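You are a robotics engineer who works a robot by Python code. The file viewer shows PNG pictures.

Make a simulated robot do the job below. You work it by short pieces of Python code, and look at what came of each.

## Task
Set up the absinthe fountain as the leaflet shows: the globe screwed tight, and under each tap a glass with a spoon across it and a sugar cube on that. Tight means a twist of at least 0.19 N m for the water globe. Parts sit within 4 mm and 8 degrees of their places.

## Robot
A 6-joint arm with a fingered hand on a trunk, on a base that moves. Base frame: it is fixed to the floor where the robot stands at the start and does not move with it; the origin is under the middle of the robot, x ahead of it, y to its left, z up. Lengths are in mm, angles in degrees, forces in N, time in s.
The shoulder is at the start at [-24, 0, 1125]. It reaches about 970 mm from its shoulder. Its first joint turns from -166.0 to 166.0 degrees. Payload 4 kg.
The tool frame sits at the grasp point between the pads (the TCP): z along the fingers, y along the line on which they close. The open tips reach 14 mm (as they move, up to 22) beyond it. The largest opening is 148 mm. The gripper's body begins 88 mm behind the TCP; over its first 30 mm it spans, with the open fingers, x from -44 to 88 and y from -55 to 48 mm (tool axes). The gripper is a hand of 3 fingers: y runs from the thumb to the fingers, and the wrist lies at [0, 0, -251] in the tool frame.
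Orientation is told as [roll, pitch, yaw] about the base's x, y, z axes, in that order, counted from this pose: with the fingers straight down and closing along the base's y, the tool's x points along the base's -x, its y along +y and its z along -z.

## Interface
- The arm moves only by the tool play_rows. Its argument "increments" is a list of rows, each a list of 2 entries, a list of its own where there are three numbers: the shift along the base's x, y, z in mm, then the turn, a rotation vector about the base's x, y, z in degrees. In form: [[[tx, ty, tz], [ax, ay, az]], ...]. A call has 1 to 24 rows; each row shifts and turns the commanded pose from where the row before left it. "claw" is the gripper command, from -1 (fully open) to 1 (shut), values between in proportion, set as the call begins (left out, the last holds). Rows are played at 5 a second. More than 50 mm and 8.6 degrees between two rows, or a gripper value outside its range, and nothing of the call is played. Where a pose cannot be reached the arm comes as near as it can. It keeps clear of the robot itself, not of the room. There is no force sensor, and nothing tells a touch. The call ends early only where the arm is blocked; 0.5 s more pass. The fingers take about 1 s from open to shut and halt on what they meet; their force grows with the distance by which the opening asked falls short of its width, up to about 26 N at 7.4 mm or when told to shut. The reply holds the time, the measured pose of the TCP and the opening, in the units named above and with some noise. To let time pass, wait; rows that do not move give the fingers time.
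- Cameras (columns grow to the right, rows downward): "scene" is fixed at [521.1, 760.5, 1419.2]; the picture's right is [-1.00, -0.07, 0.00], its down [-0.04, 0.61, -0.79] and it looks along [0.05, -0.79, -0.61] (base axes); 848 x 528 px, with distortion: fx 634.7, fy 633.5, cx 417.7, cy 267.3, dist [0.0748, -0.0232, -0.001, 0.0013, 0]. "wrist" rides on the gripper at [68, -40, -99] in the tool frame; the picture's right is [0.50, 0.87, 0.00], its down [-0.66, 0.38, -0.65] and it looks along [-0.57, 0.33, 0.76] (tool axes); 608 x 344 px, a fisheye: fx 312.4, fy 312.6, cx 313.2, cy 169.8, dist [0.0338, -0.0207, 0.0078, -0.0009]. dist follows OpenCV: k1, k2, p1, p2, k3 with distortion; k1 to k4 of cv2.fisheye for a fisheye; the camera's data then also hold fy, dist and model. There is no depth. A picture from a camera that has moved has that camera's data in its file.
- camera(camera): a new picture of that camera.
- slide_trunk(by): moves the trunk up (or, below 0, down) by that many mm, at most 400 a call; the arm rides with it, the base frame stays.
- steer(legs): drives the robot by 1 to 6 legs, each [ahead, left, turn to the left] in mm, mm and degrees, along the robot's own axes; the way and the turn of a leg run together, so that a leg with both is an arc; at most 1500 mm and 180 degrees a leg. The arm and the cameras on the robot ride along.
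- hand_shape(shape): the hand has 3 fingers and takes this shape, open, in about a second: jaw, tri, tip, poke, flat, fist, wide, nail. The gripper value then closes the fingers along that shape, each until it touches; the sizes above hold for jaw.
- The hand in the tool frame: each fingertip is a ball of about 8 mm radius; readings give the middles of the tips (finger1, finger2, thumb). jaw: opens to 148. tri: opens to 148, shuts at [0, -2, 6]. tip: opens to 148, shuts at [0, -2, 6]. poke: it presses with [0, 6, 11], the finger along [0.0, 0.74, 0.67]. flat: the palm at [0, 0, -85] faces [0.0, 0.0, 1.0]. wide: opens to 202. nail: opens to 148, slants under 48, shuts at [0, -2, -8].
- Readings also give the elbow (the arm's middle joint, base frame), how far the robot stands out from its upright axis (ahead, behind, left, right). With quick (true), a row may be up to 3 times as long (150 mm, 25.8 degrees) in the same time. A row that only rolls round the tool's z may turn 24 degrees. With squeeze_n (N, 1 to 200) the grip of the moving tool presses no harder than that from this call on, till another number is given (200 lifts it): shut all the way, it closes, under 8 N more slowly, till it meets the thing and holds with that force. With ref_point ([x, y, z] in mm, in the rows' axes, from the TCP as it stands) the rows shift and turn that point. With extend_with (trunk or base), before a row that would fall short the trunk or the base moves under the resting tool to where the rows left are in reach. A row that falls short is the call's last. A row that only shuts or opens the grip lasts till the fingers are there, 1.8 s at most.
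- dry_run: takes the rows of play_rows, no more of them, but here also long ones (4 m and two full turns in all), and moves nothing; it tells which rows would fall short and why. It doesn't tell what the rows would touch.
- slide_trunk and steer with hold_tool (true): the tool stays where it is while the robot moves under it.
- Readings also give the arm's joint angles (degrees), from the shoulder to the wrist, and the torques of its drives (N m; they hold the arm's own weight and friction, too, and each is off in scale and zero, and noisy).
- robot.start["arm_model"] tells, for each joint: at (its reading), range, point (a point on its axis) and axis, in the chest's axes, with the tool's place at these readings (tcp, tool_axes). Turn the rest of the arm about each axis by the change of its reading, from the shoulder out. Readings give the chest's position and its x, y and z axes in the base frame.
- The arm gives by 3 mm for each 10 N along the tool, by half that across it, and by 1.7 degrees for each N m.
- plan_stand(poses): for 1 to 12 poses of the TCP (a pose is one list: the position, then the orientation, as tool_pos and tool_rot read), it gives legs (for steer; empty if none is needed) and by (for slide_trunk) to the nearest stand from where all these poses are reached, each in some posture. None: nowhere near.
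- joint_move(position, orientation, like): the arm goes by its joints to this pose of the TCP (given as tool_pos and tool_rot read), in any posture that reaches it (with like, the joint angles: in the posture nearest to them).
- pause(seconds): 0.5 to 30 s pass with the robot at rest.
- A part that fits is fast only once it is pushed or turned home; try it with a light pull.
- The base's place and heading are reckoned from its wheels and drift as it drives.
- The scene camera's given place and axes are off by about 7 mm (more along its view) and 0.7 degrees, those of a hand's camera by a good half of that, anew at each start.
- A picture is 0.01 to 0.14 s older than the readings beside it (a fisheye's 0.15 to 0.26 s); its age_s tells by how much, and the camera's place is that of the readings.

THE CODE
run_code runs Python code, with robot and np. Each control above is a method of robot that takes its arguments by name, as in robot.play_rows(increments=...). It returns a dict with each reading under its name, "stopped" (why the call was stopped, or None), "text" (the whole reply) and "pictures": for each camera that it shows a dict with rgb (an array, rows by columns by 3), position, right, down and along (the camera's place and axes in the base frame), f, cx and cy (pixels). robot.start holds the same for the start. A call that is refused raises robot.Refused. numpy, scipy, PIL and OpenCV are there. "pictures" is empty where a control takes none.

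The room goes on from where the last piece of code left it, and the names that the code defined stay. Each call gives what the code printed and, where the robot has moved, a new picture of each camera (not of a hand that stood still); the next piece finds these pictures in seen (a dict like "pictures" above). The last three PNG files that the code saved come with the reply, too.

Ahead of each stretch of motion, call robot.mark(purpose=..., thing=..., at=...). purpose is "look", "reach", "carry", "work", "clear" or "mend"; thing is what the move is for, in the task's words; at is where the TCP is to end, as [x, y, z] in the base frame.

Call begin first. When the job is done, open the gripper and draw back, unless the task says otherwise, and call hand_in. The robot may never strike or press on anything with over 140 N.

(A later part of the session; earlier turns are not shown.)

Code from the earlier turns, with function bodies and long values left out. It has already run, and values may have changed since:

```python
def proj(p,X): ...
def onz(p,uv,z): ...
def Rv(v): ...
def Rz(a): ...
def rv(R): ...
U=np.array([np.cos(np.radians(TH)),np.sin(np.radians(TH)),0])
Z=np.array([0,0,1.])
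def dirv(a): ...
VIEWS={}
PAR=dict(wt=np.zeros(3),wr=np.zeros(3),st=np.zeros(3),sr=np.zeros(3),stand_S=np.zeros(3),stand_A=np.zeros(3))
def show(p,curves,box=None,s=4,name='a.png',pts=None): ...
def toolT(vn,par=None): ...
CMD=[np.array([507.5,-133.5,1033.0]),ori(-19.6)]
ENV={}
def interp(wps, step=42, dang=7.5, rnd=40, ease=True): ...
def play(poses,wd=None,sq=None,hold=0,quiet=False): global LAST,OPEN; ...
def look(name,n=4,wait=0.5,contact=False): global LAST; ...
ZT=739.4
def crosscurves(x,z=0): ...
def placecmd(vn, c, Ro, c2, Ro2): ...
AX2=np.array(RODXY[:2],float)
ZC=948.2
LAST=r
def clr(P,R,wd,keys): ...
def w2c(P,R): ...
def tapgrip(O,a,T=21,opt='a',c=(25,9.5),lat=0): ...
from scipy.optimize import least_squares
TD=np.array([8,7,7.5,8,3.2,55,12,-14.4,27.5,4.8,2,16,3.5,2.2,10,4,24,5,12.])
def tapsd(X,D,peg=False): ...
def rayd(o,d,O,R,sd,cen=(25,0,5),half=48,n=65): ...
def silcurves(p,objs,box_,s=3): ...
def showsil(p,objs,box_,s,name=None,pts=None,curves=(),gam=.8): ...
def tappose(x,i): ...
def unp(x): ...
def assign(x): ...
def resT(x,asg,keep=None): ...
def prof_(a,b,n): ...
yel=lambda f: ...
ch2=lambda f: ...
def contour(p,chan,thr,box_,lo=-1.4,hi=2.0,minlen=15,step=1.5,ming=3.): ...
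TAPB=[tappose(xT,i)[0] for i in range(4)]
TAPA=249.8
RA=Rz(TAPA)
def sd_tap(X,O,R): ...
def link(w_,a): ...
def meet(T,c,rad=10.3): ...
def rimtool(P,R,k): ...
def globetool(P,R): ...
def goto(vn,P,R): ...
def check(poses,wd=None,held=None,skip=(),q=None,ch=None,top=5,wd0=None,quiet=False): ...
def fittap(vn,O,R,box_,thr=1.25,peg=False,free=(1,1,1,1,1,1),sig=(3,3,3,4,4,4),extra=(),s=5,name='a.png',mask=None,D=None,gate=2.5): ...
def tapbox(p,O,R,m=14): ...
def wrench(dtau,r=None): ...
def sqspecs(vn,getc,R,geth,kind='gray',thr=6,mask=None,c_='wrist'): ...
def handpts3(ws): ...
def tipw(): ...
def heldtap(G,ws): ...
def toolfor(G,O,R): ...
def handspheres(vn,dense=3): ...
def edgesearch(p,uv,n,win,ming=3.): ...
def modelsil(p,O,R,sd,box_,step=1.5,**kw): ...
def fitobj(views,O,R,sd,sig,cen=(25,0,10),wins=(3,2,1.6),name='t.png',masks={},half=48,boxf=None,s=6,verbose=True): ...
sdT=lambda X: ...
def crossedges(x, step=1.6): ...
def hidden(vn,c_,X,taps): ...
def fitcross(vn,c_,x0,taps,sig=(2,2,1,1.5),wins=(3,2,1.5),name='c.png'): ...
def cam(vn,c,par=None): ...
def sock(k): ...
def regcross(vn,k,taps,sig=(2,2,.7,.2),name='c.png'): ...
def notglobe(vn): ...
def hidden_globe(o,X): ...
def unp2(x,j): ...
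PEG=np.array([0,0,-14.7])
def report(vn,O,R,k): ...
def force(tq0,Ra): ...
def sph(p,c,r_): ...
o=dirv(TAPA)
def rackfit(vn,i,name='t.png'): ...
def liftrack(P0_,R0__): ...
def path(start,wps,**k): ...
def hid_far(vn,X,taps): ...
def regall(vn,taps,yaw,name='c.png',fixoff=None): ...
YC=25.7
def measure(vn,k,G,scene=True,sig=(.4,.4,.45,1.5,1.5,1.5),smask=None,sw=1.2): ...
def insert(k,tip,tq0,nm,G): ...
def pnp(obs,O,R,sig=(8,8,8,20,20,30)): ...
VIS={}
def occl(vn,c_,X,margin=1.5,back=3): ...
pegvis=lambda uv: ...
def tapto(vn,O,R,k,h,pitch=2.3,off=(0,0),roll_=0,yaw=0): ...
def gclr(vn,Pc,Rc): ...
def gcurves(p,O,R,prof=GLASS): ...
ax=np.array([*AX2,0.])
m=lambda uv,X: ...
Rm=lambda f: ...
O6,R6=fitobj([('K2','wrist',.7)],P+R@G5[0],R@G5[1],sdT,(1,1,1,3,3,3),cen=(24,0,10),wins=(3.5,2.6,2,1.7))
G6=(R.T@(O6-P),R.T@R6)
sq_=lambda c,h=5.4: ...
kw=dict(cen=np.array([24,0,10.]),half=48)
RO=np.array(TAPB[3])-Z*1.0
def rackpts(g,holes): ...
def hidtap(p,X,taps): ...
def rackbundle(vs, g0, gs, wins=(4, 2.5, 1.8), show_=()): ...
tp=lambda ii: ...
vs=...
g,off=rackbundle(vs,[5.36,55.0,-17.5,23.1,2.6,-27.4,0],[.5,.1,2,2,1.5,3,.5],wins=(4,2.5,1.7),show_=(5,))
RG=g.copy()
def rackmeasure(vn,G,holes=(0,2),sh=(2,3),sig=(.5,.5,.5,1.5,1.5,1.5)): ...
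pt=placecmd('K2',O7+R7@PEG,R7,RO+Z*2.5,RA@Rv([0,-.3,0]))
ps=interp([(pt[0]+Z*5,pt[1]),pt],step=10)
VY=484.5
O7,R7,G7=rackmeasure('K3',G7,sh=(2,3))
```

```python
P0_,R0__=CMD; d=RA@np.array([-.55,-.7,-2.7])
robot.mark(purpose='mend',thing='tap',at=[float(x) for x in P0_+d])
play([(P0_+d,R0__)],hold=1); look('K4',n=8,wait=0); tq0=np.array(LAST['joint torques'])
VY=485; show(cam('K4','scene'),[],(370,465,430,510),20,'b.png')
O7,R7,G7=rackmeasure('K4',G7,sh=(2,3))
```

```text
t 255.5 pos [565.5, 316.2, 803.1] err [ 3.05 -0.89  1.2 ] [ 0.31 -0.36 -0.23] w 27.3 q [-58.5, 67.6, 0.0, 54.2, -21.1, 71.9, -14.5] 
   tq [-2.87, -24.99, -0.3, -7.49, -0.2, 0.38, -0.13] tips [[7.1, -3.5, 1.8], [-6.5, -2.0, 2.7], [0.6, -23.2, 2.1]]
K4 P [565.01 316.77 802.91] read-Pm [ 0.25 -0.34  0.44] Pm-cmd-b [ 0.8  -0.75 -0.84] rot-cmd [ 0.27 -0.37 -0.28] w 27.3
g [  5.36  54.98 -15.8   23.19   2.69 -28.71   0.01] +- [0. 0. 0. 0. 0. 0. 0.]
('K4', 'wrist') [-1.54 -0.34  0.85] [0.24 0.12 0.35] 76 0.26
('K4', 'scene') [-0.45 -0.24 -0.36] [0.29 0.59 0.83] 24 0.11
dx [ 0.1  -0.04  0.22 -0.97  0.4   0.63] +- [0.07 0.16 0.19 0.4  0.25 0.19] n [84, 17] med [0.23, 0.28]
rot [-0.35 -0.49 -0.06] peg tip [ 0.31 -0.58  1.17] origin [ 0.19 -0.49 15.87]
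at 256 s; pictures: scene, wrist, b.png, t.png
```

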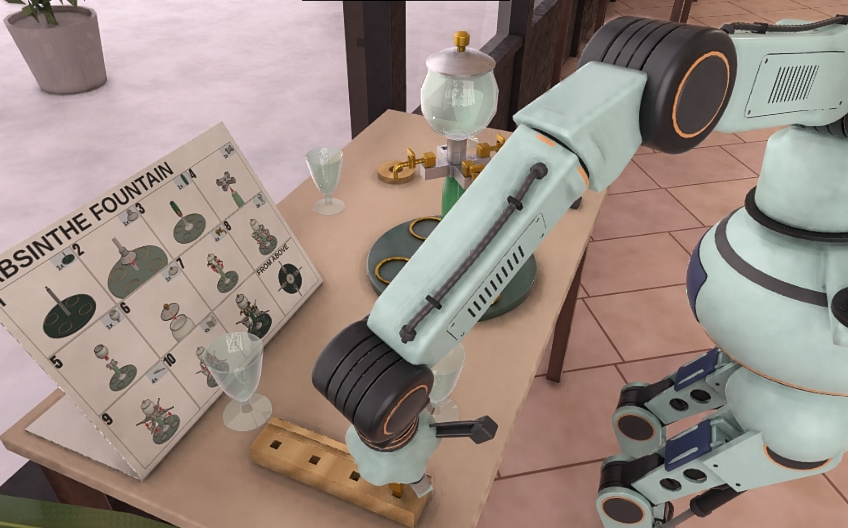

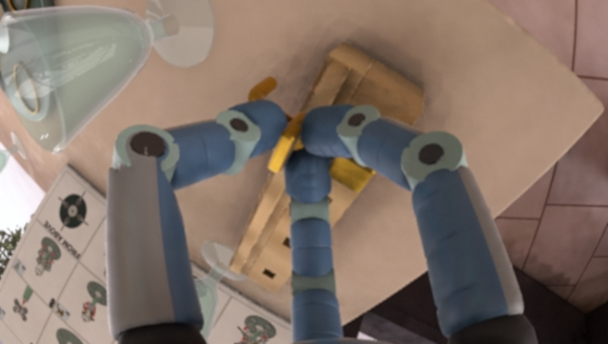

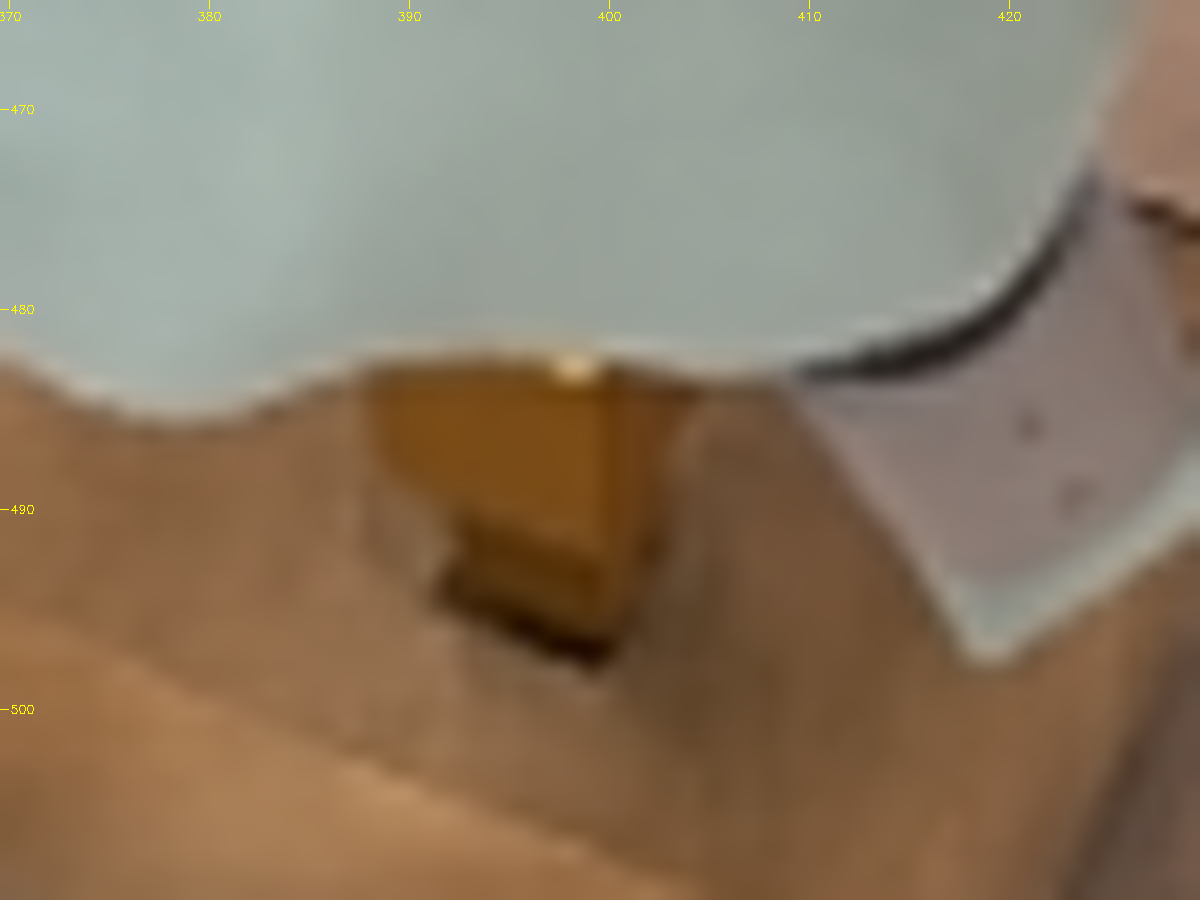

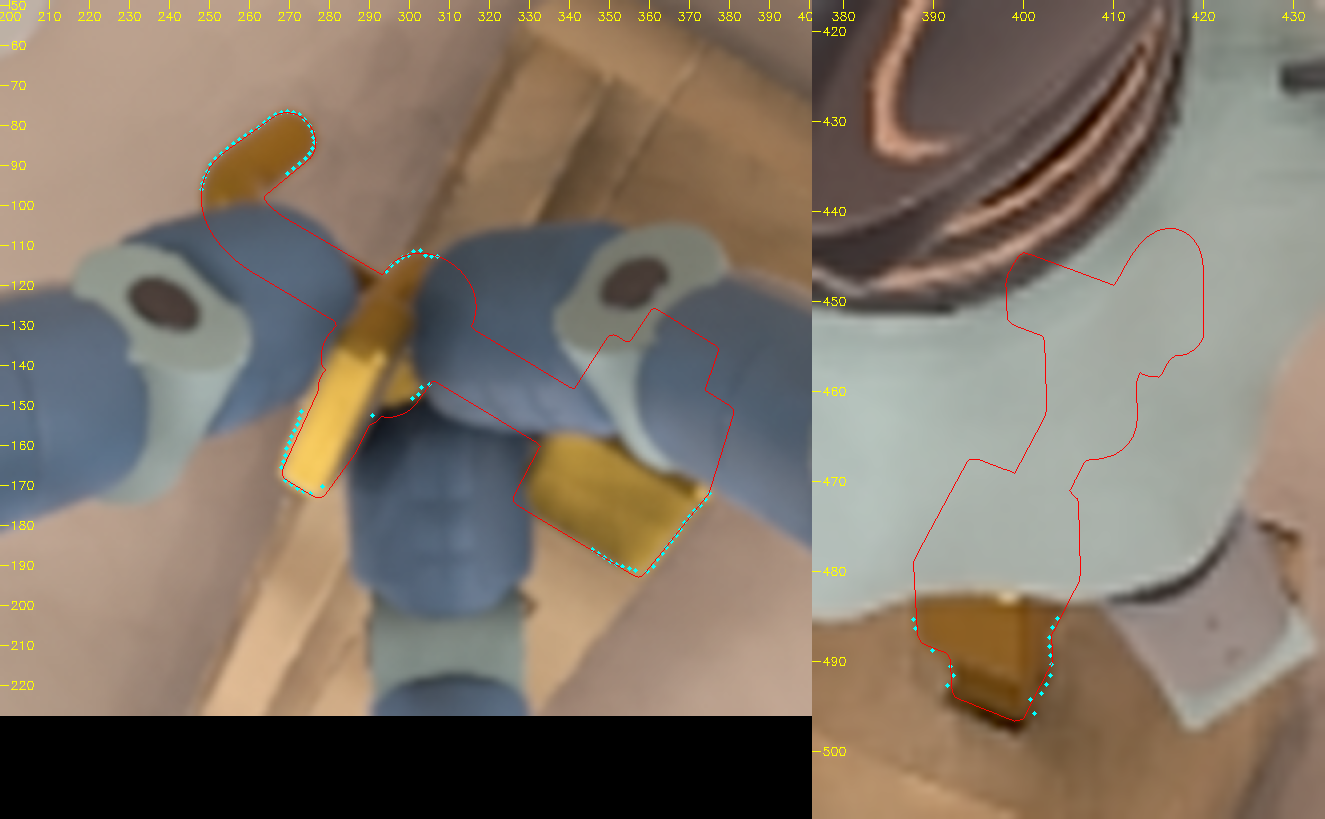

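```python
P0_,R0__=CMD; d=RA@np.array([-.15,.35,0])
robot.mark(purpose='mend',thing='tap',at=[float(x) for x in P0_+d-Z*4])
play([(P0_+d-Z*z,R0__) for z in (.3,1.8,4)]); print(force(tq0,RA)); look('K5',n=8,wait=0,contact=True)
VY=487; show(cam('K5','scene'),[],(370,465,430,510),20,'b.png')
O7,R7,G8=rackmeasure('K5',G7,sh=(2,)); print('change',G8[0]-G7[0],rv(G7[1].T@G8[1]))
```

```text
t 256.5 pos [566.5, 318.0, 799.1] err [3.67 0.89 1.2 ] [ 0.31 -0.36 -0.23] w 27.3 q [-58.4, 68.2, 0.0, 53.6, -21.2, 71.9, -14.6] 
   tq [-2.79, -25.09, -0.48, -7.64, -0.17, 0.45, -0.1] tips [[7.1, -3.5, 1.8], [-6.5, -2.0, 2.7], [0.6, -23.2, 2.1]]
[0.03 0.02 0.33]
K5 P [565.73 317.37 799.02] read-Pm [0.77 0.63 0.08] Pm-cmd-b [ 0.9   0.06 -0.48] rot-cmd [ 0.27 -0.38 -0.26] w 27.3
g [  5.36  54.98 -15.8   23.19   2.69 -28.71   0.01] +- [0. 0. 0. 0. 0. 0. 0.]
('K5', 'wrist') [-0.82 -0.74  0.52] [0.26 0.12 0.31] 79 0.21
('K5', 'scene') [-0.47 -0.35 -0.41] [0.31 0.59 0.83] 23 0.09
dx [ 0.09  0.17  0.08  0.48  0.28 -0.54] +- [0.08 0.18 0.22 0.55 0.22 0.26] n [81, 8] med [0.34, 0.14]
rot [ 0.15 -0.21 -0.58] peg tip [ 0.2   0.09 -2.86] origin [ 0.14  0.06 11.84]
change [-0.5  -0.05 -0.13] [ 0.48  0.28 -0.54]
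at 257 s; pictures: scene, wrist, b.png, t.png
```

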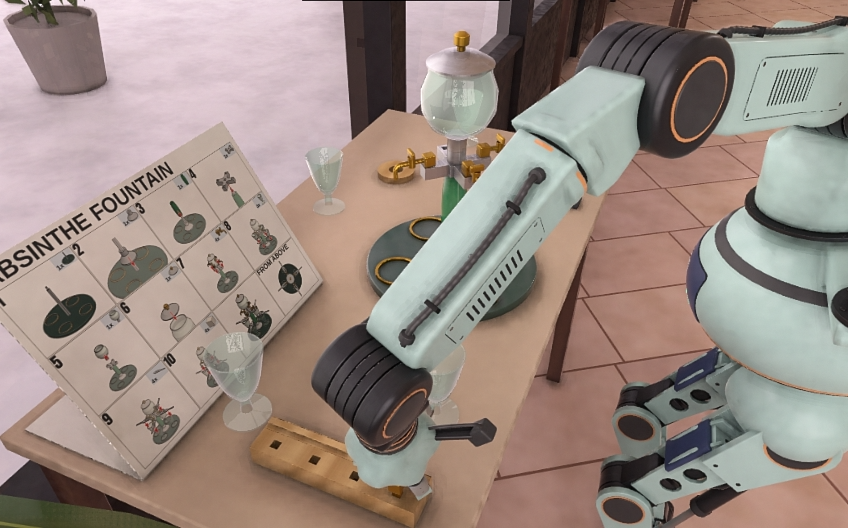

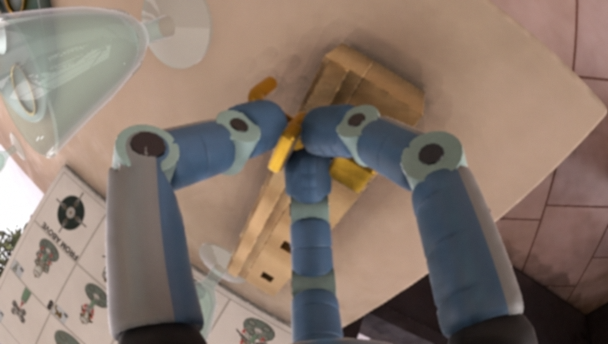

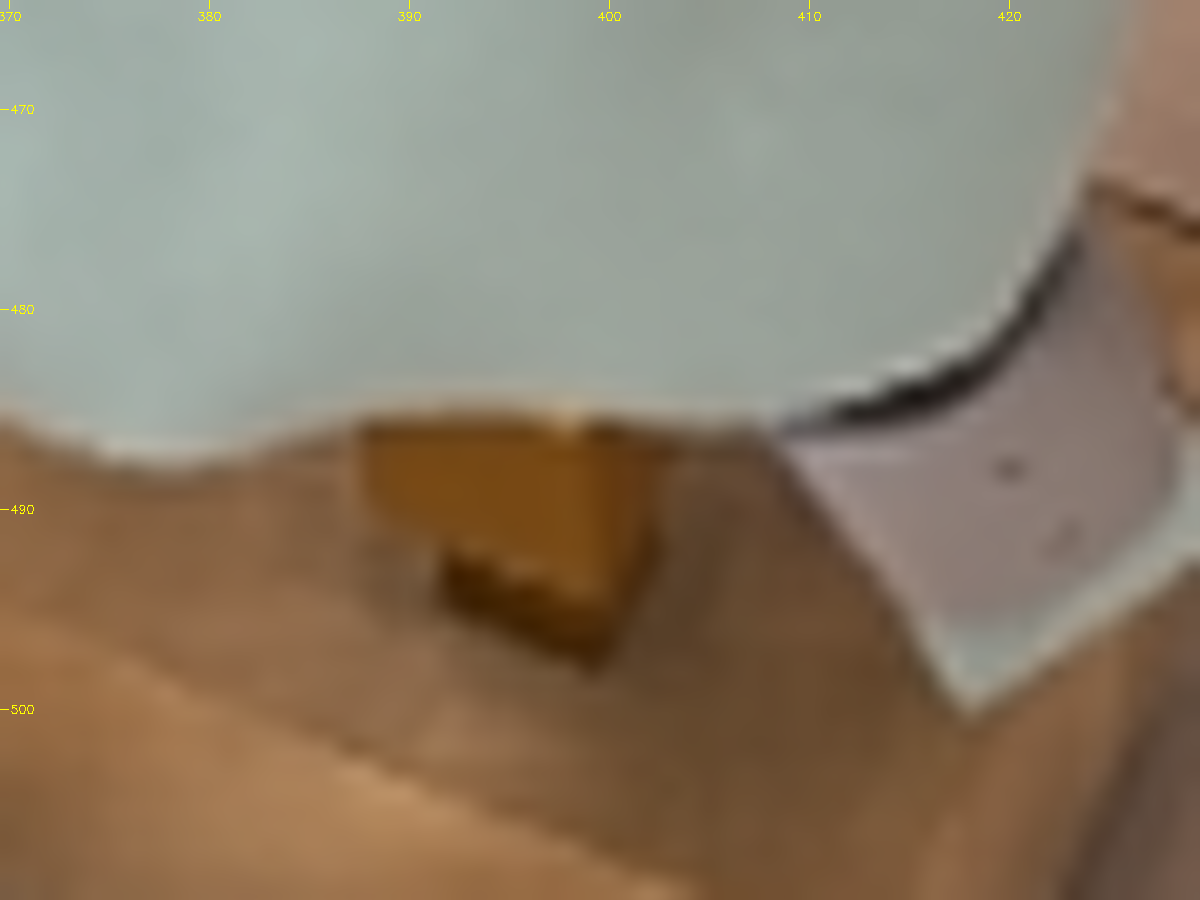

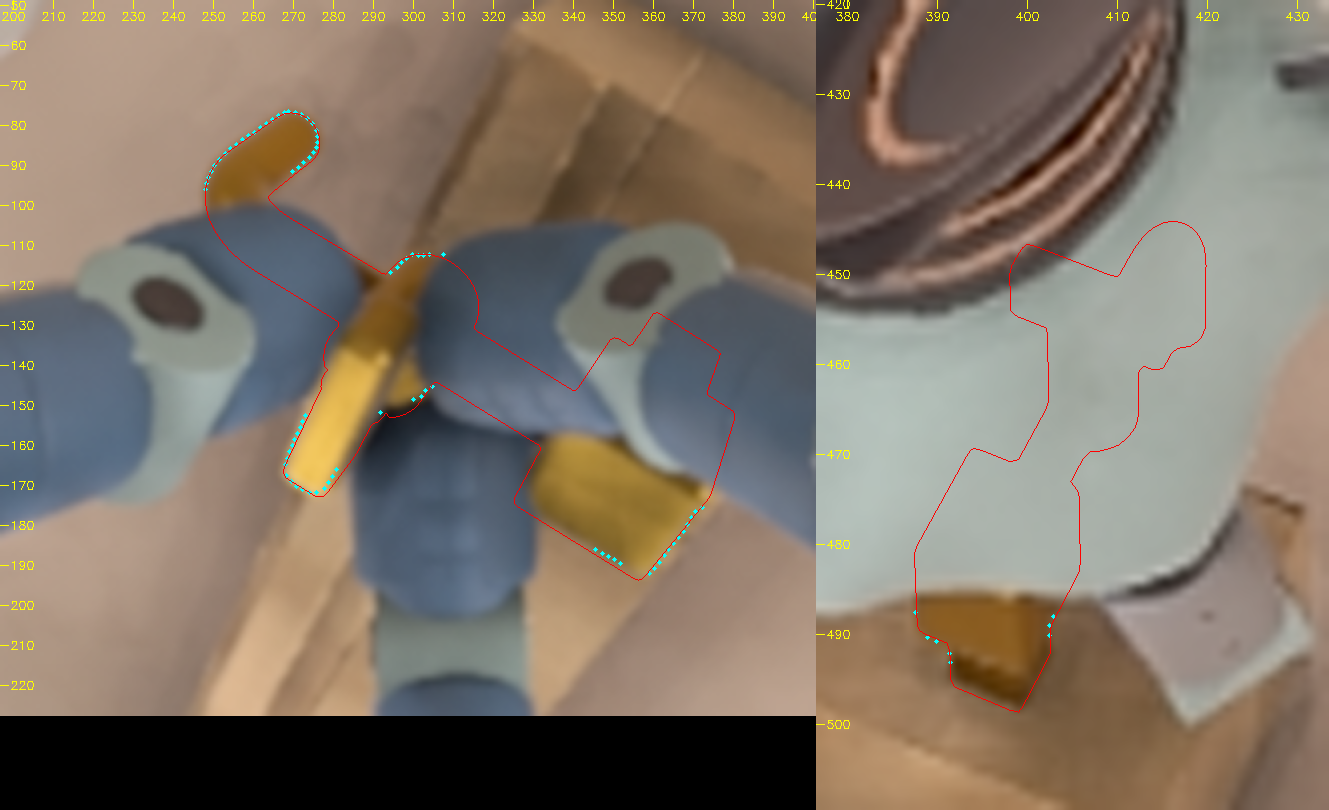

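```python
P0_,R0__=CMD
robot.mark(purpose='mend',thing='tap',at=[float(x) for x in P0_-Z*11.3])
play([(P0_-Z*z,R0__) for z in (3.5,8,11.3)]); print(force(tq0,RA)); look('K6',n=8,wait=0,contact=True)
VY=492; O7,R7,G8=rackmeasure('K6',G8,sh=(2,)); print('change',G8[0]-G7[0],rv(G7[1].T@G8[1]))
ENV['rack']=(ENV['rack'][0],RO+RA@[8.7,82.5,-14.3],RA,np.array([24.5,110.5,14.3])); ENV['ridge']=(ENV['rack'][0],RO+RA@[28.2,82.5,0],RA,np.array([5.,110.5,2.9]))
ENV['T3']=(sd_tap,RO+Z*.3,RA)
P,R=toolT('K6'); Pg,Rg=tapgrip(RO+Z*.3,TAPA,20,'a',(29,10),0); pg=goto('K6',Pg,Rg); P0_,R0__=CMD
rel=[(P0_+Z*1,R0__),(P0_+Z*4.5,Rv(rv(pg[1]@R0__.T)*.06)@R0__)]
ps=rel+path(rel[-1],[((P0_+pg[0])/2+Z*5+o*1.5,Rv(rv(pg[1]@R0__.T)*.55)@R0__),pg])
for Pc,Rc in ps: 
    dR=Rc@R0__.T; print(clr(P+Pc-P0_,dR@R,66,['rack','ridge','T3','glassC']))
qs,e,res=check(ps,66); print(qs.round(0))
```

```text
t 257.5 pos [565.7, 317.3, 788.7] err [2.87 0.19 2.1 ] [ 0.31 -0.36 -0.23] w 27.3 q [-58.3, 69.4, 0.0, 52.9, -21.3, 71.3, -14.5] 
   tq [-2.96, -24.74, -0.23, -7.4, -0.22, 0.3, -0.07] tips [[7.1, -3.5, 1.8], [-6.5, -2.0, 2.7], [0.6, -23.2, 2.1]]
[-0.17 -0.04 -0.54]
K6 P [565.05 316.84 788.28] read-Pm [0.65 0.46 0.42] Pm-cmd-b [ 0.22 -0.47  0.08] rot-cmd [ 0.26 -0.34 -0.26] w 27.3
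g [  5.36  54.98 -15.8   23.19   2.69 -28.71   0.01] +- [0. 0. 0. 0. 0. 0. 0.]
('K6', 'wrist') [-1.79  0.24  0.5 ] [0.33 0.13 0.28] 84 0.19
('K6', 'scene') [-0.44 -0.42 -0.41] [0.31 0.59 0.83] 21 0.09
dx [ 0.14 -0.24 -0.11  0.08 -0.18  0.73] +- [0.07 0.18 0.22 0.66 0.22 0.3 ] n [81, 6] med [0.4, 0.19]
rot [ 0.19 -0.42  0.15] peg tip [  0.19   0.08 -13.82] origin [0.08 0.03 0.88]
change [ 0.04 -0.21  0.07] [0.56 0.1  0.19]
{'rack': (-1.1, 11), 'ridge': (15.2, 23), 'T3': (10.3, 35), 'glassC': (45.0, 27)}
{'rack': (2.1, 11), 'ridge': (17.6, 23), 'T3': (11.9, 35), 'glassC': (42.3, 27)}
{'rack': (3.1, 11), 'ridge': (17.1, 23), 'T3': (9.9, 35), 'glassC': (37.0, 27)}
{'rack': (5.2, 11), 'ridge': (16.2, 23), 'T3': (6.9, 35), 'glassC': (28.6, 27)}
{'rack': (7.2, 11), 'ridge': (15.4, 23), 'T3': (4.5, 35), 'glassC': (21.1, 27)}
{'rack': (8.6, 11), 'ridge': (14.3, 23), 'T3': (2.3, 35), 'glassC': (14.8, 27)}
{'rack': (8.3, 23), 'ridge': (12.8, 23), 'T3': (0.9, 35), 'glassC': (10.3, 27)}
{'rack': (7.7, 23), 'ridge': (11.3, 23), 'T3': (0.8, 35), 'glassC': (6.9, 27)}
{'rack': (7.5, 23), 'ridge': (10.5, 23), 'T3': (0.9, 35), 'glassC': (2.8, 54)}
n 9 ikerr 0.2 qend [-46.  50.   0.  96.  30.  16. -73.] maxdq [ 2.  4.  0.  9. 18. 10. 20.] min|J6| 16.0
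  clear [('T3', (-8.3, 0, 35)), ('rack', (1.0, 0, 11)), ('glassC', (2.1, 8, 54)), ('ridge', (5.9, 0, 23)), ('table', (13.4, 8, 35))]
[[-58.  69.   0.  53. -21.  71. -14.]
 [-58.  69.   0.  53. -21.  72. -15.]
 [-58.  67.   0.  57. -20.  68. -15.]
 [-57.  64.   0.  62. -20.  62. -16.]
 [-56.  60.   0.  71. -17.  52. -18.]
 [-54.  56.   0.  78. -14.  42. -22.]
 [-52.  53.   0.  85.  -9.  33. -29.]
 [-50.  52.   0.  90.   0.  25. -40.]
 [-47.  51.   0.  94.  18.  18. -59.]
 [-46.  50.   0.  96.  30.  16. -73.]]
at 257 s; pictures: scene, wrist, t.png
```

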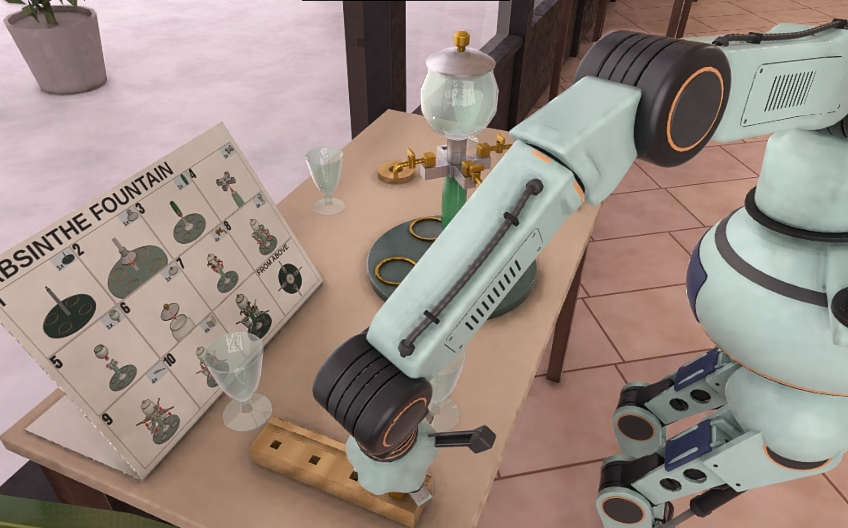

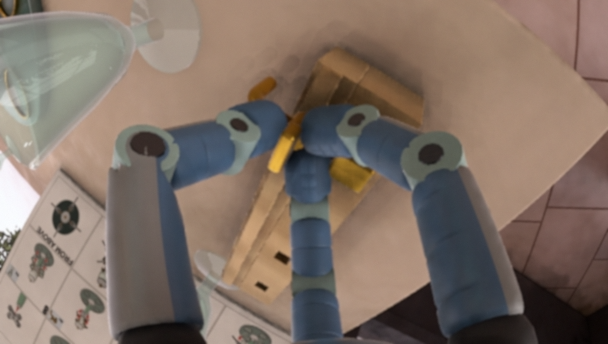

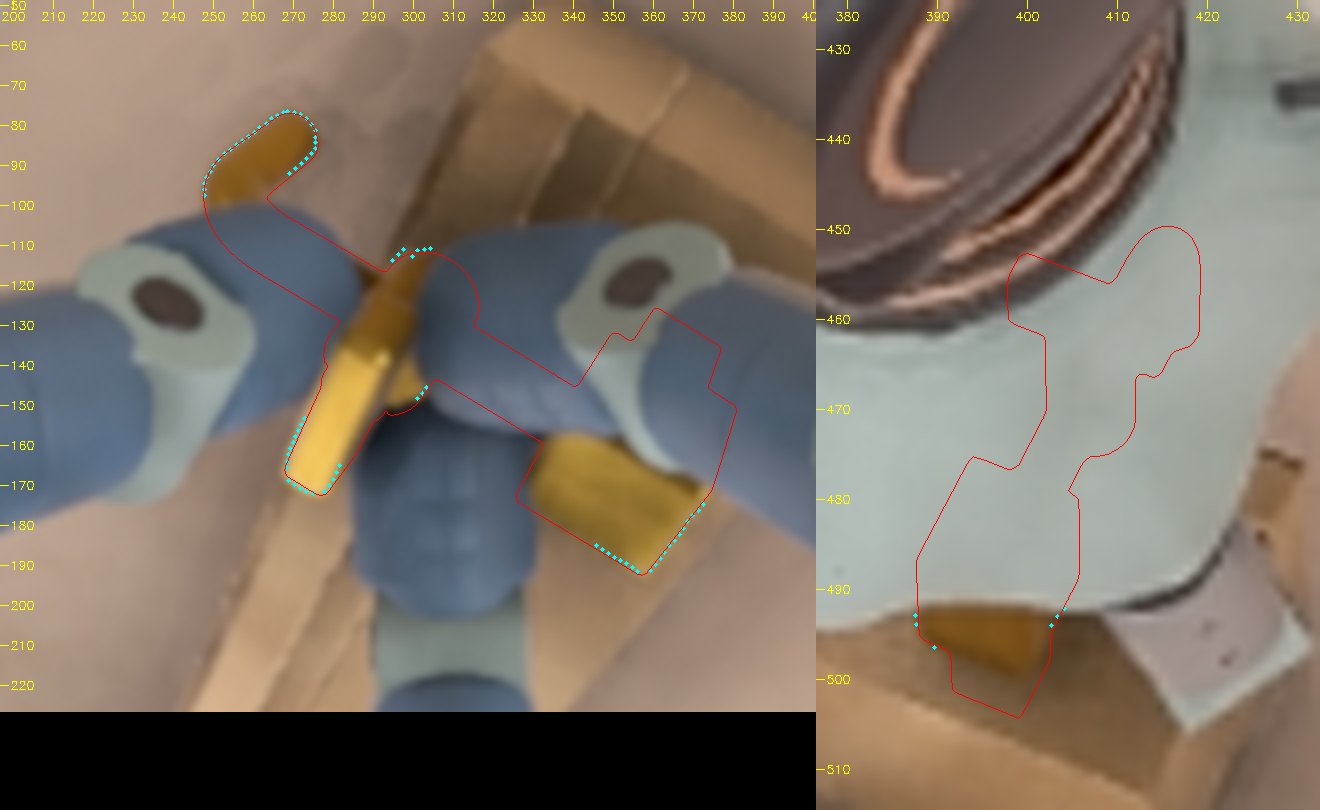

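```python
Pg,Rg=tapgrip(RO+Z*.3,TAPA,19,'a',(29.6,10.3),0); pg=goto('K6',Pg,Rg)
rel=[(P0_+Z*1.5,R0__),(P0_+Z*5,Rv(rv(pg[1]@R0__.T)*.06)@R0__)]
Rm=lambda f:Rv(rv(pg[1]@R0__.T)*f)@R0__
ps=rel+[(P0_+(pg[0]-P0_)*f+Z*u+o*d,Rm(f)) for f,u,d in [(.22,6,.7),(.42,6,2),(.6,5,3),(.74,3.5,3),(.85,2,2),(.93,1,1),(.98,.3,.3),(1,0,0)]]
print([min(v[0] for v in clr(P+Pc-P0_,Rc@R0__.T@R,67,['rack','ridge','T3','glassC']).values()) for Pc,Rc in ps]); check(ps,67)
robot.mark(purpose='mend',thing='tap',at=[float(x) for x in pg[0]])
play(ps,wd=66); look('K7',n=6)
O_,R_=fitobj([('K7','wrist',.7)],RO+Z*.3,RA,lambda X:tapsd(X,TD),(2,2,2,1.5,1.5,3),wins=(7,4,2.6,1.8),name='t.png'); print(rv(RA.T@R_),(O_-RO)@RA)
P,R=toolT('K7'); print('centre',(P+R[:,2]*6-O_)@R_,'tips',((np.array(LAST['fingertips'])@R.T+P-O_)@R_).round(1).tolist())
```

```text
[-0.6, 2.6, 5.1, 7.6, 6.1, 4.9, 3.7, 2.9, 2.4, 2.2]
n 10 ikerr 0.1 qend [-47.  50.   0.  96.  26.  17. -68.] maxdq [ 2.  5.  0. 10.  9. 12. 10.] min|J6| 17.0
  clear [('T3', (-7.8, 0, 35)), ('rack', (1.5, 0, 11)), ('glassC', (3.7, 9, 54)), ('ridge', (6.2, 0, 11)), ('table', (14.2, 9, 35))]
t 259.9 pos [561.4, 299.7, 783.8] err [ 3.18 -1.05  1.74] [ 0.21 -0.15 -0.27] w 66.0 q [-46.3, 50.4, 0.0, 95.6, 27.0, 16.7, -69.3] 
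   tq [-2.01, -21.44, -0.23, -5.81, 0.15, -0.04, -0.09] tips [[35.9, 21.0, 6.3], [-35.9, 19.4, 5.7], [0.1, -41.0, 6.0]]
K7 P [560.45 299.97 783.73] read-Pm [0.75 0.24 0.15] Pm-cmd-b [ 0.33 -1.39  0.09] rot-cmd [ 0.24 -0.08 -0.31] w 66.0
dx [-0.48 -0.05 -0.2   0.36 -0.26  0.74] +- [0.15 0.13 0.16 0.25 0.15 0.14] n [239] med [0.2]
[ 0.36 -0.26  0.74] [-0.43 -0.31 -0.02]
centre [32.35 -0.1   9.95] tips [[12.0, -35.7, 16.8], [14.6, 36.1, 16.4], [71.1, -0.7, -3.5]]
at 260 s; pictures: scene, wrist, t.png
```

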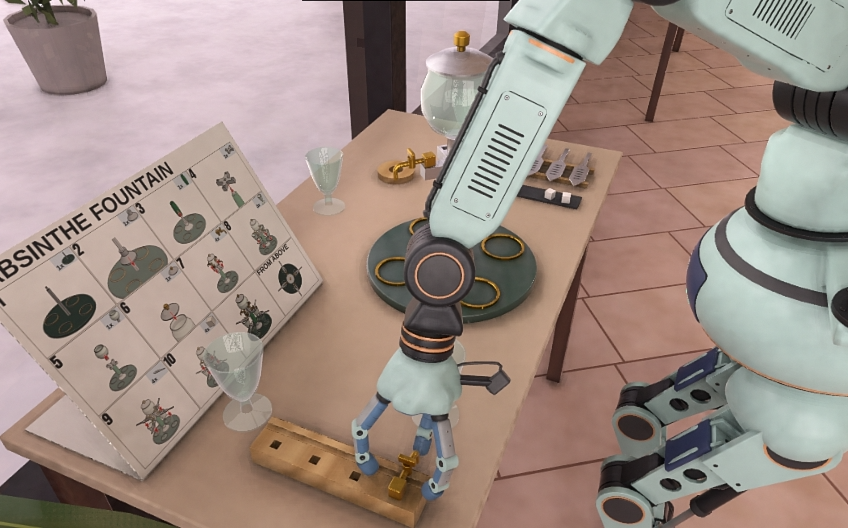

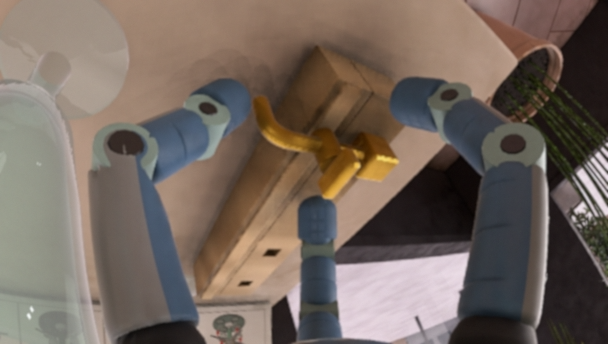

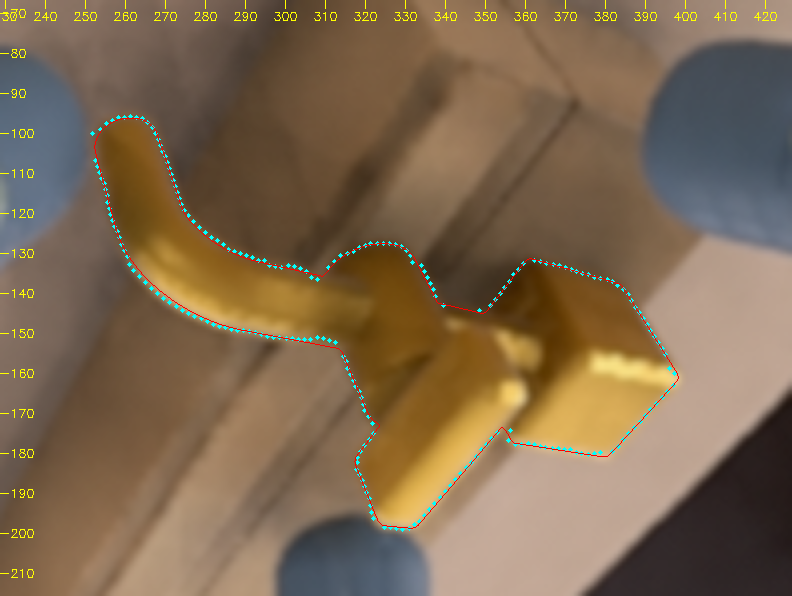

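```python
P0_,R0__=CMD; d=R_@np.array([-3.2,-.1,-.4])
robot.mark(purpose='mend',thing='tap',at=[float(x) for x in P0_+d])
play([(P0_+d,R0__)],quiet=True); tqo=np.array(LAST['joint torques']); look('K8',n=4,wait=0)
O_,R_=fitobj([('K8','wrist',.7)],O_,R_,lambda X:tapsd(X,TD),(1.5,1.5,1.5,.5,.5,.5),wins=(5,2.6,1.8),name=None)
P,R=toolT('K8'); c=(P+R[:,2]*6-O_)@R_; print('centre',c,'tips',((np.array(LAST['fingertips'])@R.T+P-O_)@R_).round(1).tolist())
if abs(c[0]-29)<1.3 and abs(c[1]+.3)<1.1 and 8.6<c[2]<10.6:
    play([],wd=0,sq=18,hold=1)
    look('K9',n=6,wait=0,contact=True)
    O_,R_=fitobj([('K9','wrist',.7)],O_,R_,lambda X:tapsd(X,TD),(1.5,1.5,1.5,2,2,3),wins=(6,2.6,1.8),name='t.png'); print(rv(RA.T@R_),(O_-RO)@RA)
    P,R=toolT('K9'); print('centre',(P+R[:,2]*6-O_)@R_,'tips',((np.array(LAST['fingertips'])@R.T+P-O_)@R_).round(1).tolist()); print(force(tqo,RA))
```

```text
K8 P [561.71 303.05 783.56] read-Pm [ 1.17  0.86 -0.1 ] Pm-cmd-b [ 0.74 -1.36  0.45] rot-cmd [ 0.28 -0.06 -0.33] w 66.3
dx [-1.75  0.84 -0.24 -0.08  0.01  0.07] +- [0.16 0.14 0.17 0.24 0.15 0.14] n [226] med [0.21]
centre [30.78 -0.79 10.04] tips [[10.4, -36.4, 16.9], [13.1, 35.4, 16.5], [69.5, -1.5, -3.4]]
at 261 s; pictures: scene, wrist
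```

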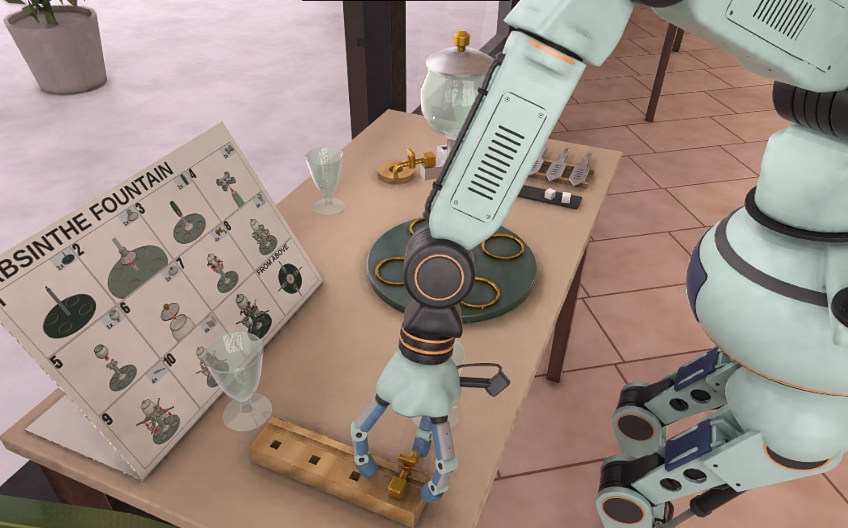

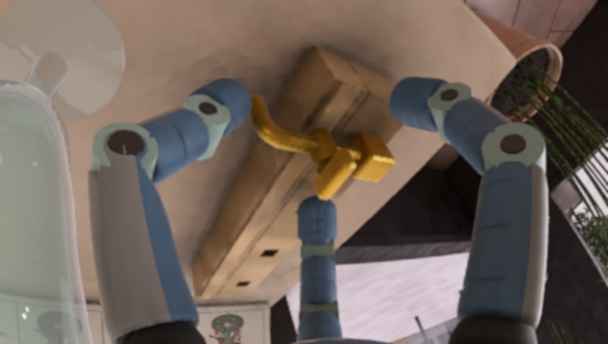

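```python
P0_,R0__=CMD; d=R_@np.array([-1.7,.9,-.6])
robot.mark(purpose='mend',thing='tap',at=[float(x) for x in P0_+d])
play([(P0_+d,R0__)],quiet=True); tqo=np.array(LAST['joint torques']); look('K8',n=4,wait=0)
O_,R_=fitobj([('K8','wrist',.7)],O_,R_,lambda X:tapsd(X,TD),(1.5,1.5,1.5,.5,.5,.5),wins=(5,2.6,1.8),name=None)
P,R=toolT('K8'); c=(P+R[:,2]*6-O_)@R_; print('centre',c,'tips',((np.array(LAST['fingertips'])@R.T+P-O_)@R_).round(1).tolist())
if abs(c[0]-29)<1.3 and abs(c[1]-.2)<1.1 and 8.6<c[2]<10.6:
    play([],wd=0,sq=18,hold=1)
    look('K9',n=6,wait=0,contact=True)
    O_,R_=fitobj([('K9','wrist',.7)],O_,R_,lambda X:tapsd(X,TD),(1.5,1.5,1.5,2,2,3),wins=(6,2.6,1.8),name='t.png'); print(rv(RA.T@R_),(O_-RO)@RA)
    P,R=toolT('K9'); print('centre',(P+R[:,2]*6-O_)@R_,'tips',((np.array(LAST['fingertips'])@R.T+P-O_)@R_).round(1).tolist()); print(force(tqo,RA))
```

```text
K8 P [561.85 305.14 783.81] read-Pm [-0.02  0.93 -0.  ] Pm-cmd-b [-1.08 -0.22  1.66] rot-cmd [ 0.24 -0.05 -0.28] w 67.1
dx [-0.25 -0.92  0.12 -0.    0.08  0.32] +- [0.16 0.15 0.17 0.25 0.14 0.15] n [229] med [0.2]
centre [29.02 -0.46 10.18] tips [[8.4, -36.0, 16.9], [11.4, 35.8, 16.6], [69.4, -1.2, -3.3]]
t 264.0 pos [563.2, 305.5, 784.4] err [2.59 0.4  3.36] [ 0.34 -0.09 -0.38] w 35.9 q [-46.6, 50.7, 0.0, 94.7, 25.9, 17.1, -67.8] 
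   tq [-2.58, -19.43, -0.27, -5.56, 0.12, 0.27, -0.06] tips [[11.0, 5.4, 4.5], [-7.5, 5.0, 6.4], [0.2, -40.7, 5.4]]
K9 P [562.57 304.86 784.14] read-Pm [0.63 0.64 0.26] Pm-cmd-b [-0.04 -0.44  1.49] rot-cmd [ 0.37 -0.18 -0.31] w 35.9
dx [ 1.83  0.08 -1.01 -0.87 -0.08  0.63] +- [0.23 0.22 0.25 0.46 0.23 0.26] n [145] med [0.24]
[-0.59 -0.27  1.76] [-0.59 -0.91 -1.15]
centre [27.21  0.2  11.52] tips [[22.3, -10.7, 14.6], [22.6, 7.8, 12.9], [65.8, -1.0, -1.4]]
[ 0.67  0.16 -3.01]
at 264 s; pictures: scene, wrist, t.png
```

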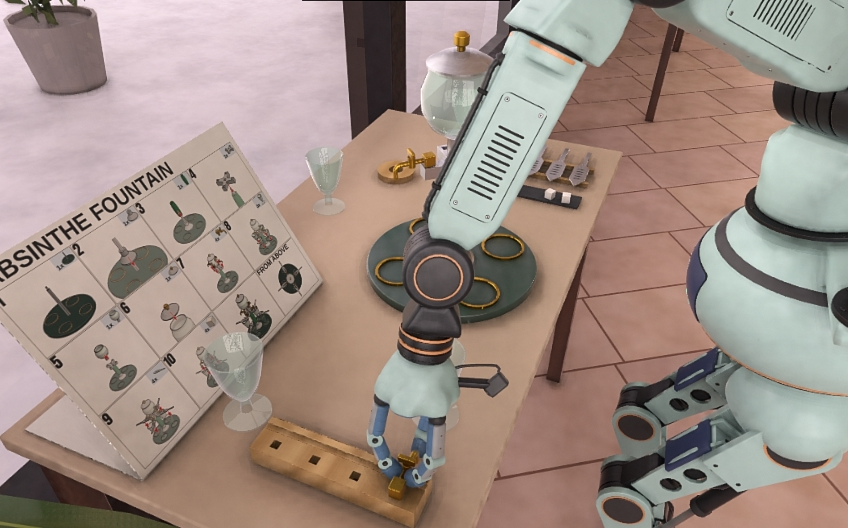

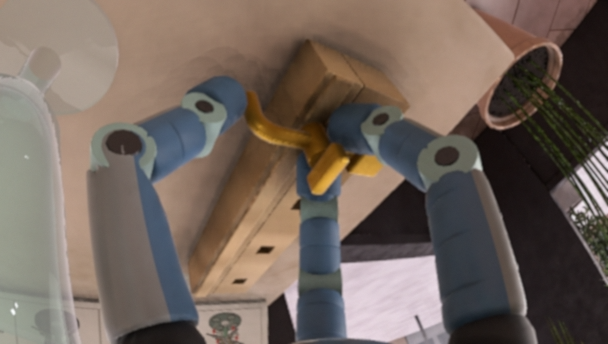

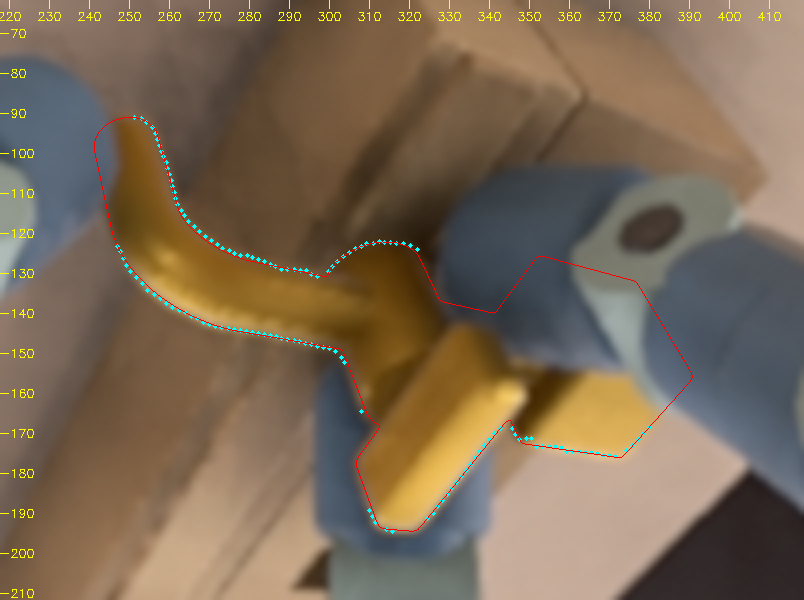

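```python
G=(R.T@(O_-P),R.T@R_); ENV.pop('T3',None)
a=YC+270; oa=dirv(a); P0_,R0__=CMD
lift=liftrack(P0_,R0__)
Pt,Rt=toolfor(G,sock(3)+Z*27+oa*2,Rz(a)@Rv([0,2,0])); pt=w2c(Pt,Rt); print(pt[0])
Rm=lambda f:Rv(rv(pt[1]@R0__.T)*f)@R0__
wps=[(P0_+Z*135+U*25-o*10,Rm(.1)),(ax+dirv(20)*175+Z*1005,Rm(.6)),(ax+dirv(-35)*165+Z*1020,Rm(.9)),(pt[0]+oa*38+Z*14,pt[1]),pt]
ps=lift+path(lift[-1],wps,rnd=60)
qs,e,res=check(ps,6,wd0=6,held=heldtap(G,(6,6,64)),top=12); print(qs[::3].round(0))
qs,e,res=check(ps[5:],6,wd0=6,held=heldtap(G,(6,6,64)),top=12,q=qs[5])
```

```text
[ 549.53 -210.14  989.75]
n 25 ikerr 0.2 qend [   8.   34.    0.   81.   15.   75. -148.] maxdq [ 4.  6.  0. 12.  3.  6.  7.] min|J6| 17.0
  clear [('rack', (-12.8, 0, 79)), ('ridge', (-2.9, 0, 35)), ('glassC', (5.4, 3, 113)), ('globe', (7.0, 24, 71)), ('crossB', (14.0, 24, 78)), ('lid', (15.1, 15, 66)), ('table', (15.6, 0, 77)), ('crossA', (34.6, 24, 77)), ('rod', (36.9, 24, 70)), ('col', (42.4, 24, 77)), ('t2', (44.3, 24, 68)), ('t0', (44.3, 24, 70))]
[[ -47.   51.    0.   95.   26.   17.  -68.]
 [ -47.   49.    0.   95.   23.   18.  -65.]
 [ -47.   44.    0.   94.   18.   24.  -60.]
 [ -41.   37.    0.   91.   18.   37.  -71.]
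 [ -28.   34.    0.   89.   21.   48.  -90.]
 [ -16.   36.    0.   78.   20.   61. -105.]
 [  -5.   43.    0.   61.   19.   77. -118.]
 [   5.   49.    0.   47.   16.   90. -135.]
 [   9.   36.    0.   76.   15.   78. -148.]]
n 20 ikerr 0.1 qend [   8.   34.    0.   81.   15.   75. -148.] maxdq [ 4.  6.  0. 12.  2.  6.  7.] min|J6| 21.0
  clear [('globe', (7.0, 19, 71)), ('crossB', (14.0, 19, 78)), ('glassC', (14.4, 0, 113)), ('lid', (15.1, 10, 66)), ('crossA', (34.6, 19, 77)), ('rod', (36.9, 19, 70)), ('col', (42.4, 19, 77)), ('t2', (44.3, 19, 68)), ('t0', (44.3, 19, 70)), ('ridge', (50.7, 0, 80)), ('rack', (52.0, 0, 77)), ('t1', (76.5, 19, 68))]
at 264 s; pictures: none, as the robot has not moved
```

```python
wps[1]=(ax+dirv(20)*192+Z*1005,Rm(.6)); ps=lift+path(lift[-1],wps,rnd=60)
qs,e,res=check(ps[5:],6,wd0=6,held=heldtap(G,(6,6,64)),top=4,q=qs[0])
robot.mark(purpose='carry',thing='tap',at=[float(x) for x in pt[0]])
play(ps[:5])
tp_=np.array(LAST['fingertips'])
if np.linalg.norm(tp_[2][:2])>33:
    play(ps[5:]); look('L1',n=8)
    O2,R2,Gk=measure('L1',3,G,scene=False,sig=(1,1,1,3,3,3))
    showsil(cam('L1','scene'),[(O2,R2,sdT,kw)],(410,115,470,175),18,'b.png',curves=crosscurves(np.r_[AX2,ZC,YC,0,0]))
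else: look('L1',n=6)
```

```text
n 20 ikerr 0.1 qend [   8.   34.    0.   81.   15.   75. -148.] maxdq [ 4.  6.  0. 12.  2.  6.  7.] min|J6| 21.0
  clear [('globe', (7.0, 19, 71)), ('crossB', (14.0, 19, 78)), ('glassC', (14.6, 0, 113)), ('lid', (16.1, 19, 42))]
t 265.5 pos [565.0, 311.8, 830.5] err [ 1.63 -0.8   3.46] [ 0.24 -0.05 -0.28] w 14.4 q [-47.8, 45.8, 0.0, 95.0, 19.7, 21.2, -60.3] 
   tq [-2.56, -21.0, -0.44, -6.15, 0.09, 0.03, -0.06] tips [[-4.6, -2.1, -2.4], [15.8, -14.0, -10.7], [-0.2, -16.8, -0.4]]
L1 P [565.03 312.08 829.7 ] read-Pm [0.11 0.03 0.05] Pm-cmd-b [-0.49 -1.04  1.51] rot-cmd [ 0.25 -0.06 -0.25] w 62.2
at 268 s; pictures: scene, wrist
```

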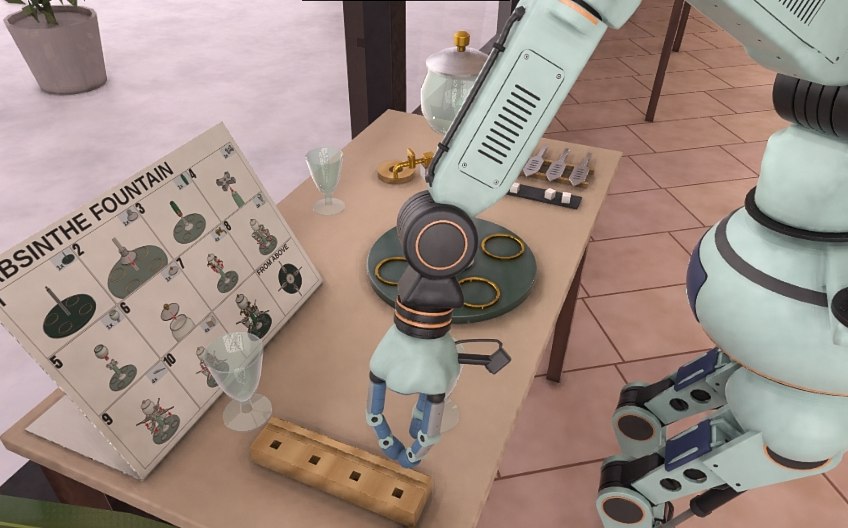

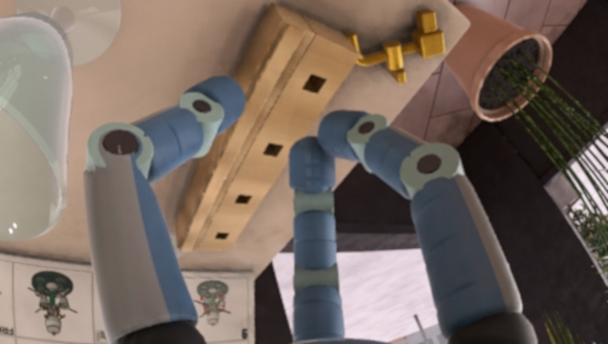

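```python
print(LAST['text'])
look('L2',n=12,wait=0)
p=cam('L2','wrist'); show(p,[],(330,0,490,110),8,'a.png')
show(cam('L2','scene'),[],(330,440,500,528),7,'b.png')
print(ENV['table'])
for uv in [(470,22),(440,0),(420,85),(258,272),(430,30),(395,55),(352,37)]: print(uv,onz(p,uv,ZT))
```

```text
clock: 266.0
tool_pos: [565.0, 311.8, 830.2]
tool_rot: [18.9, 0.1, -20.2]
width: 62.2
shape: jaw
fingertips: [[3.4, 7.8, 5.9], [-1.2, -4.0, 3.0], [-0.4, -63.0, 6.9]]
joint angles: [-47.8, 45.8, 0.0, 94.9, 19.8, 21.2, -60.3]
joint torques: [-2.23, -20.62, -0.3, -6.17, 0.08, 0.0, -0.05]
elbow: [350.3, 109.6, 1332.5]
trunk travel left (down, up): [-275.0, 42.0]
robot x, y, heading: [83.2, -25.8, -19.9]
stands out: [394.0, 278.0, 508.0, 260.0]
chest position: [34.9, -10.7, 1129.2]
chest axes: [[0.9334, -0.3336, -0.1322], [0.3365, 0.9417, 0.0], [0.1245, -0.0445, 0.9912]]
L2 P [565.03 312.07 829.69] read-Pm [0.11 0.04 0.06] Pm-cmd-b [-0.49 -1.05  1.49] rot-cmd [ 0.25 -0.06 -0.25] w 62.2
(<function sd_box at 0x7f897f3fc220>, array([ 610.68, -174.99,  719.4 ]), array([[ 0.94,  0.34,  0.  ],
       [-0.34,  0.94, -0.  ],
       [-0.  ,  0.  ,  1.  ]]), array([303., 572.,  20.]))
(470, 22) [523.88 458.61 739.4 ]
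(440, 0) [513.53 421.44 739.4 ]
(420, 85) [586.08 436.48 739.4 ]
(258, 272) [888.44 321.84 739.4 ]
(430, 30) [537.45 423.18 739.4 ]
(395, 55) [561.21 401.18 739.4 ]
(352, 37) [550.59 363.15 739.4 ]
at 269 s; pictures: a.png, b.png
```

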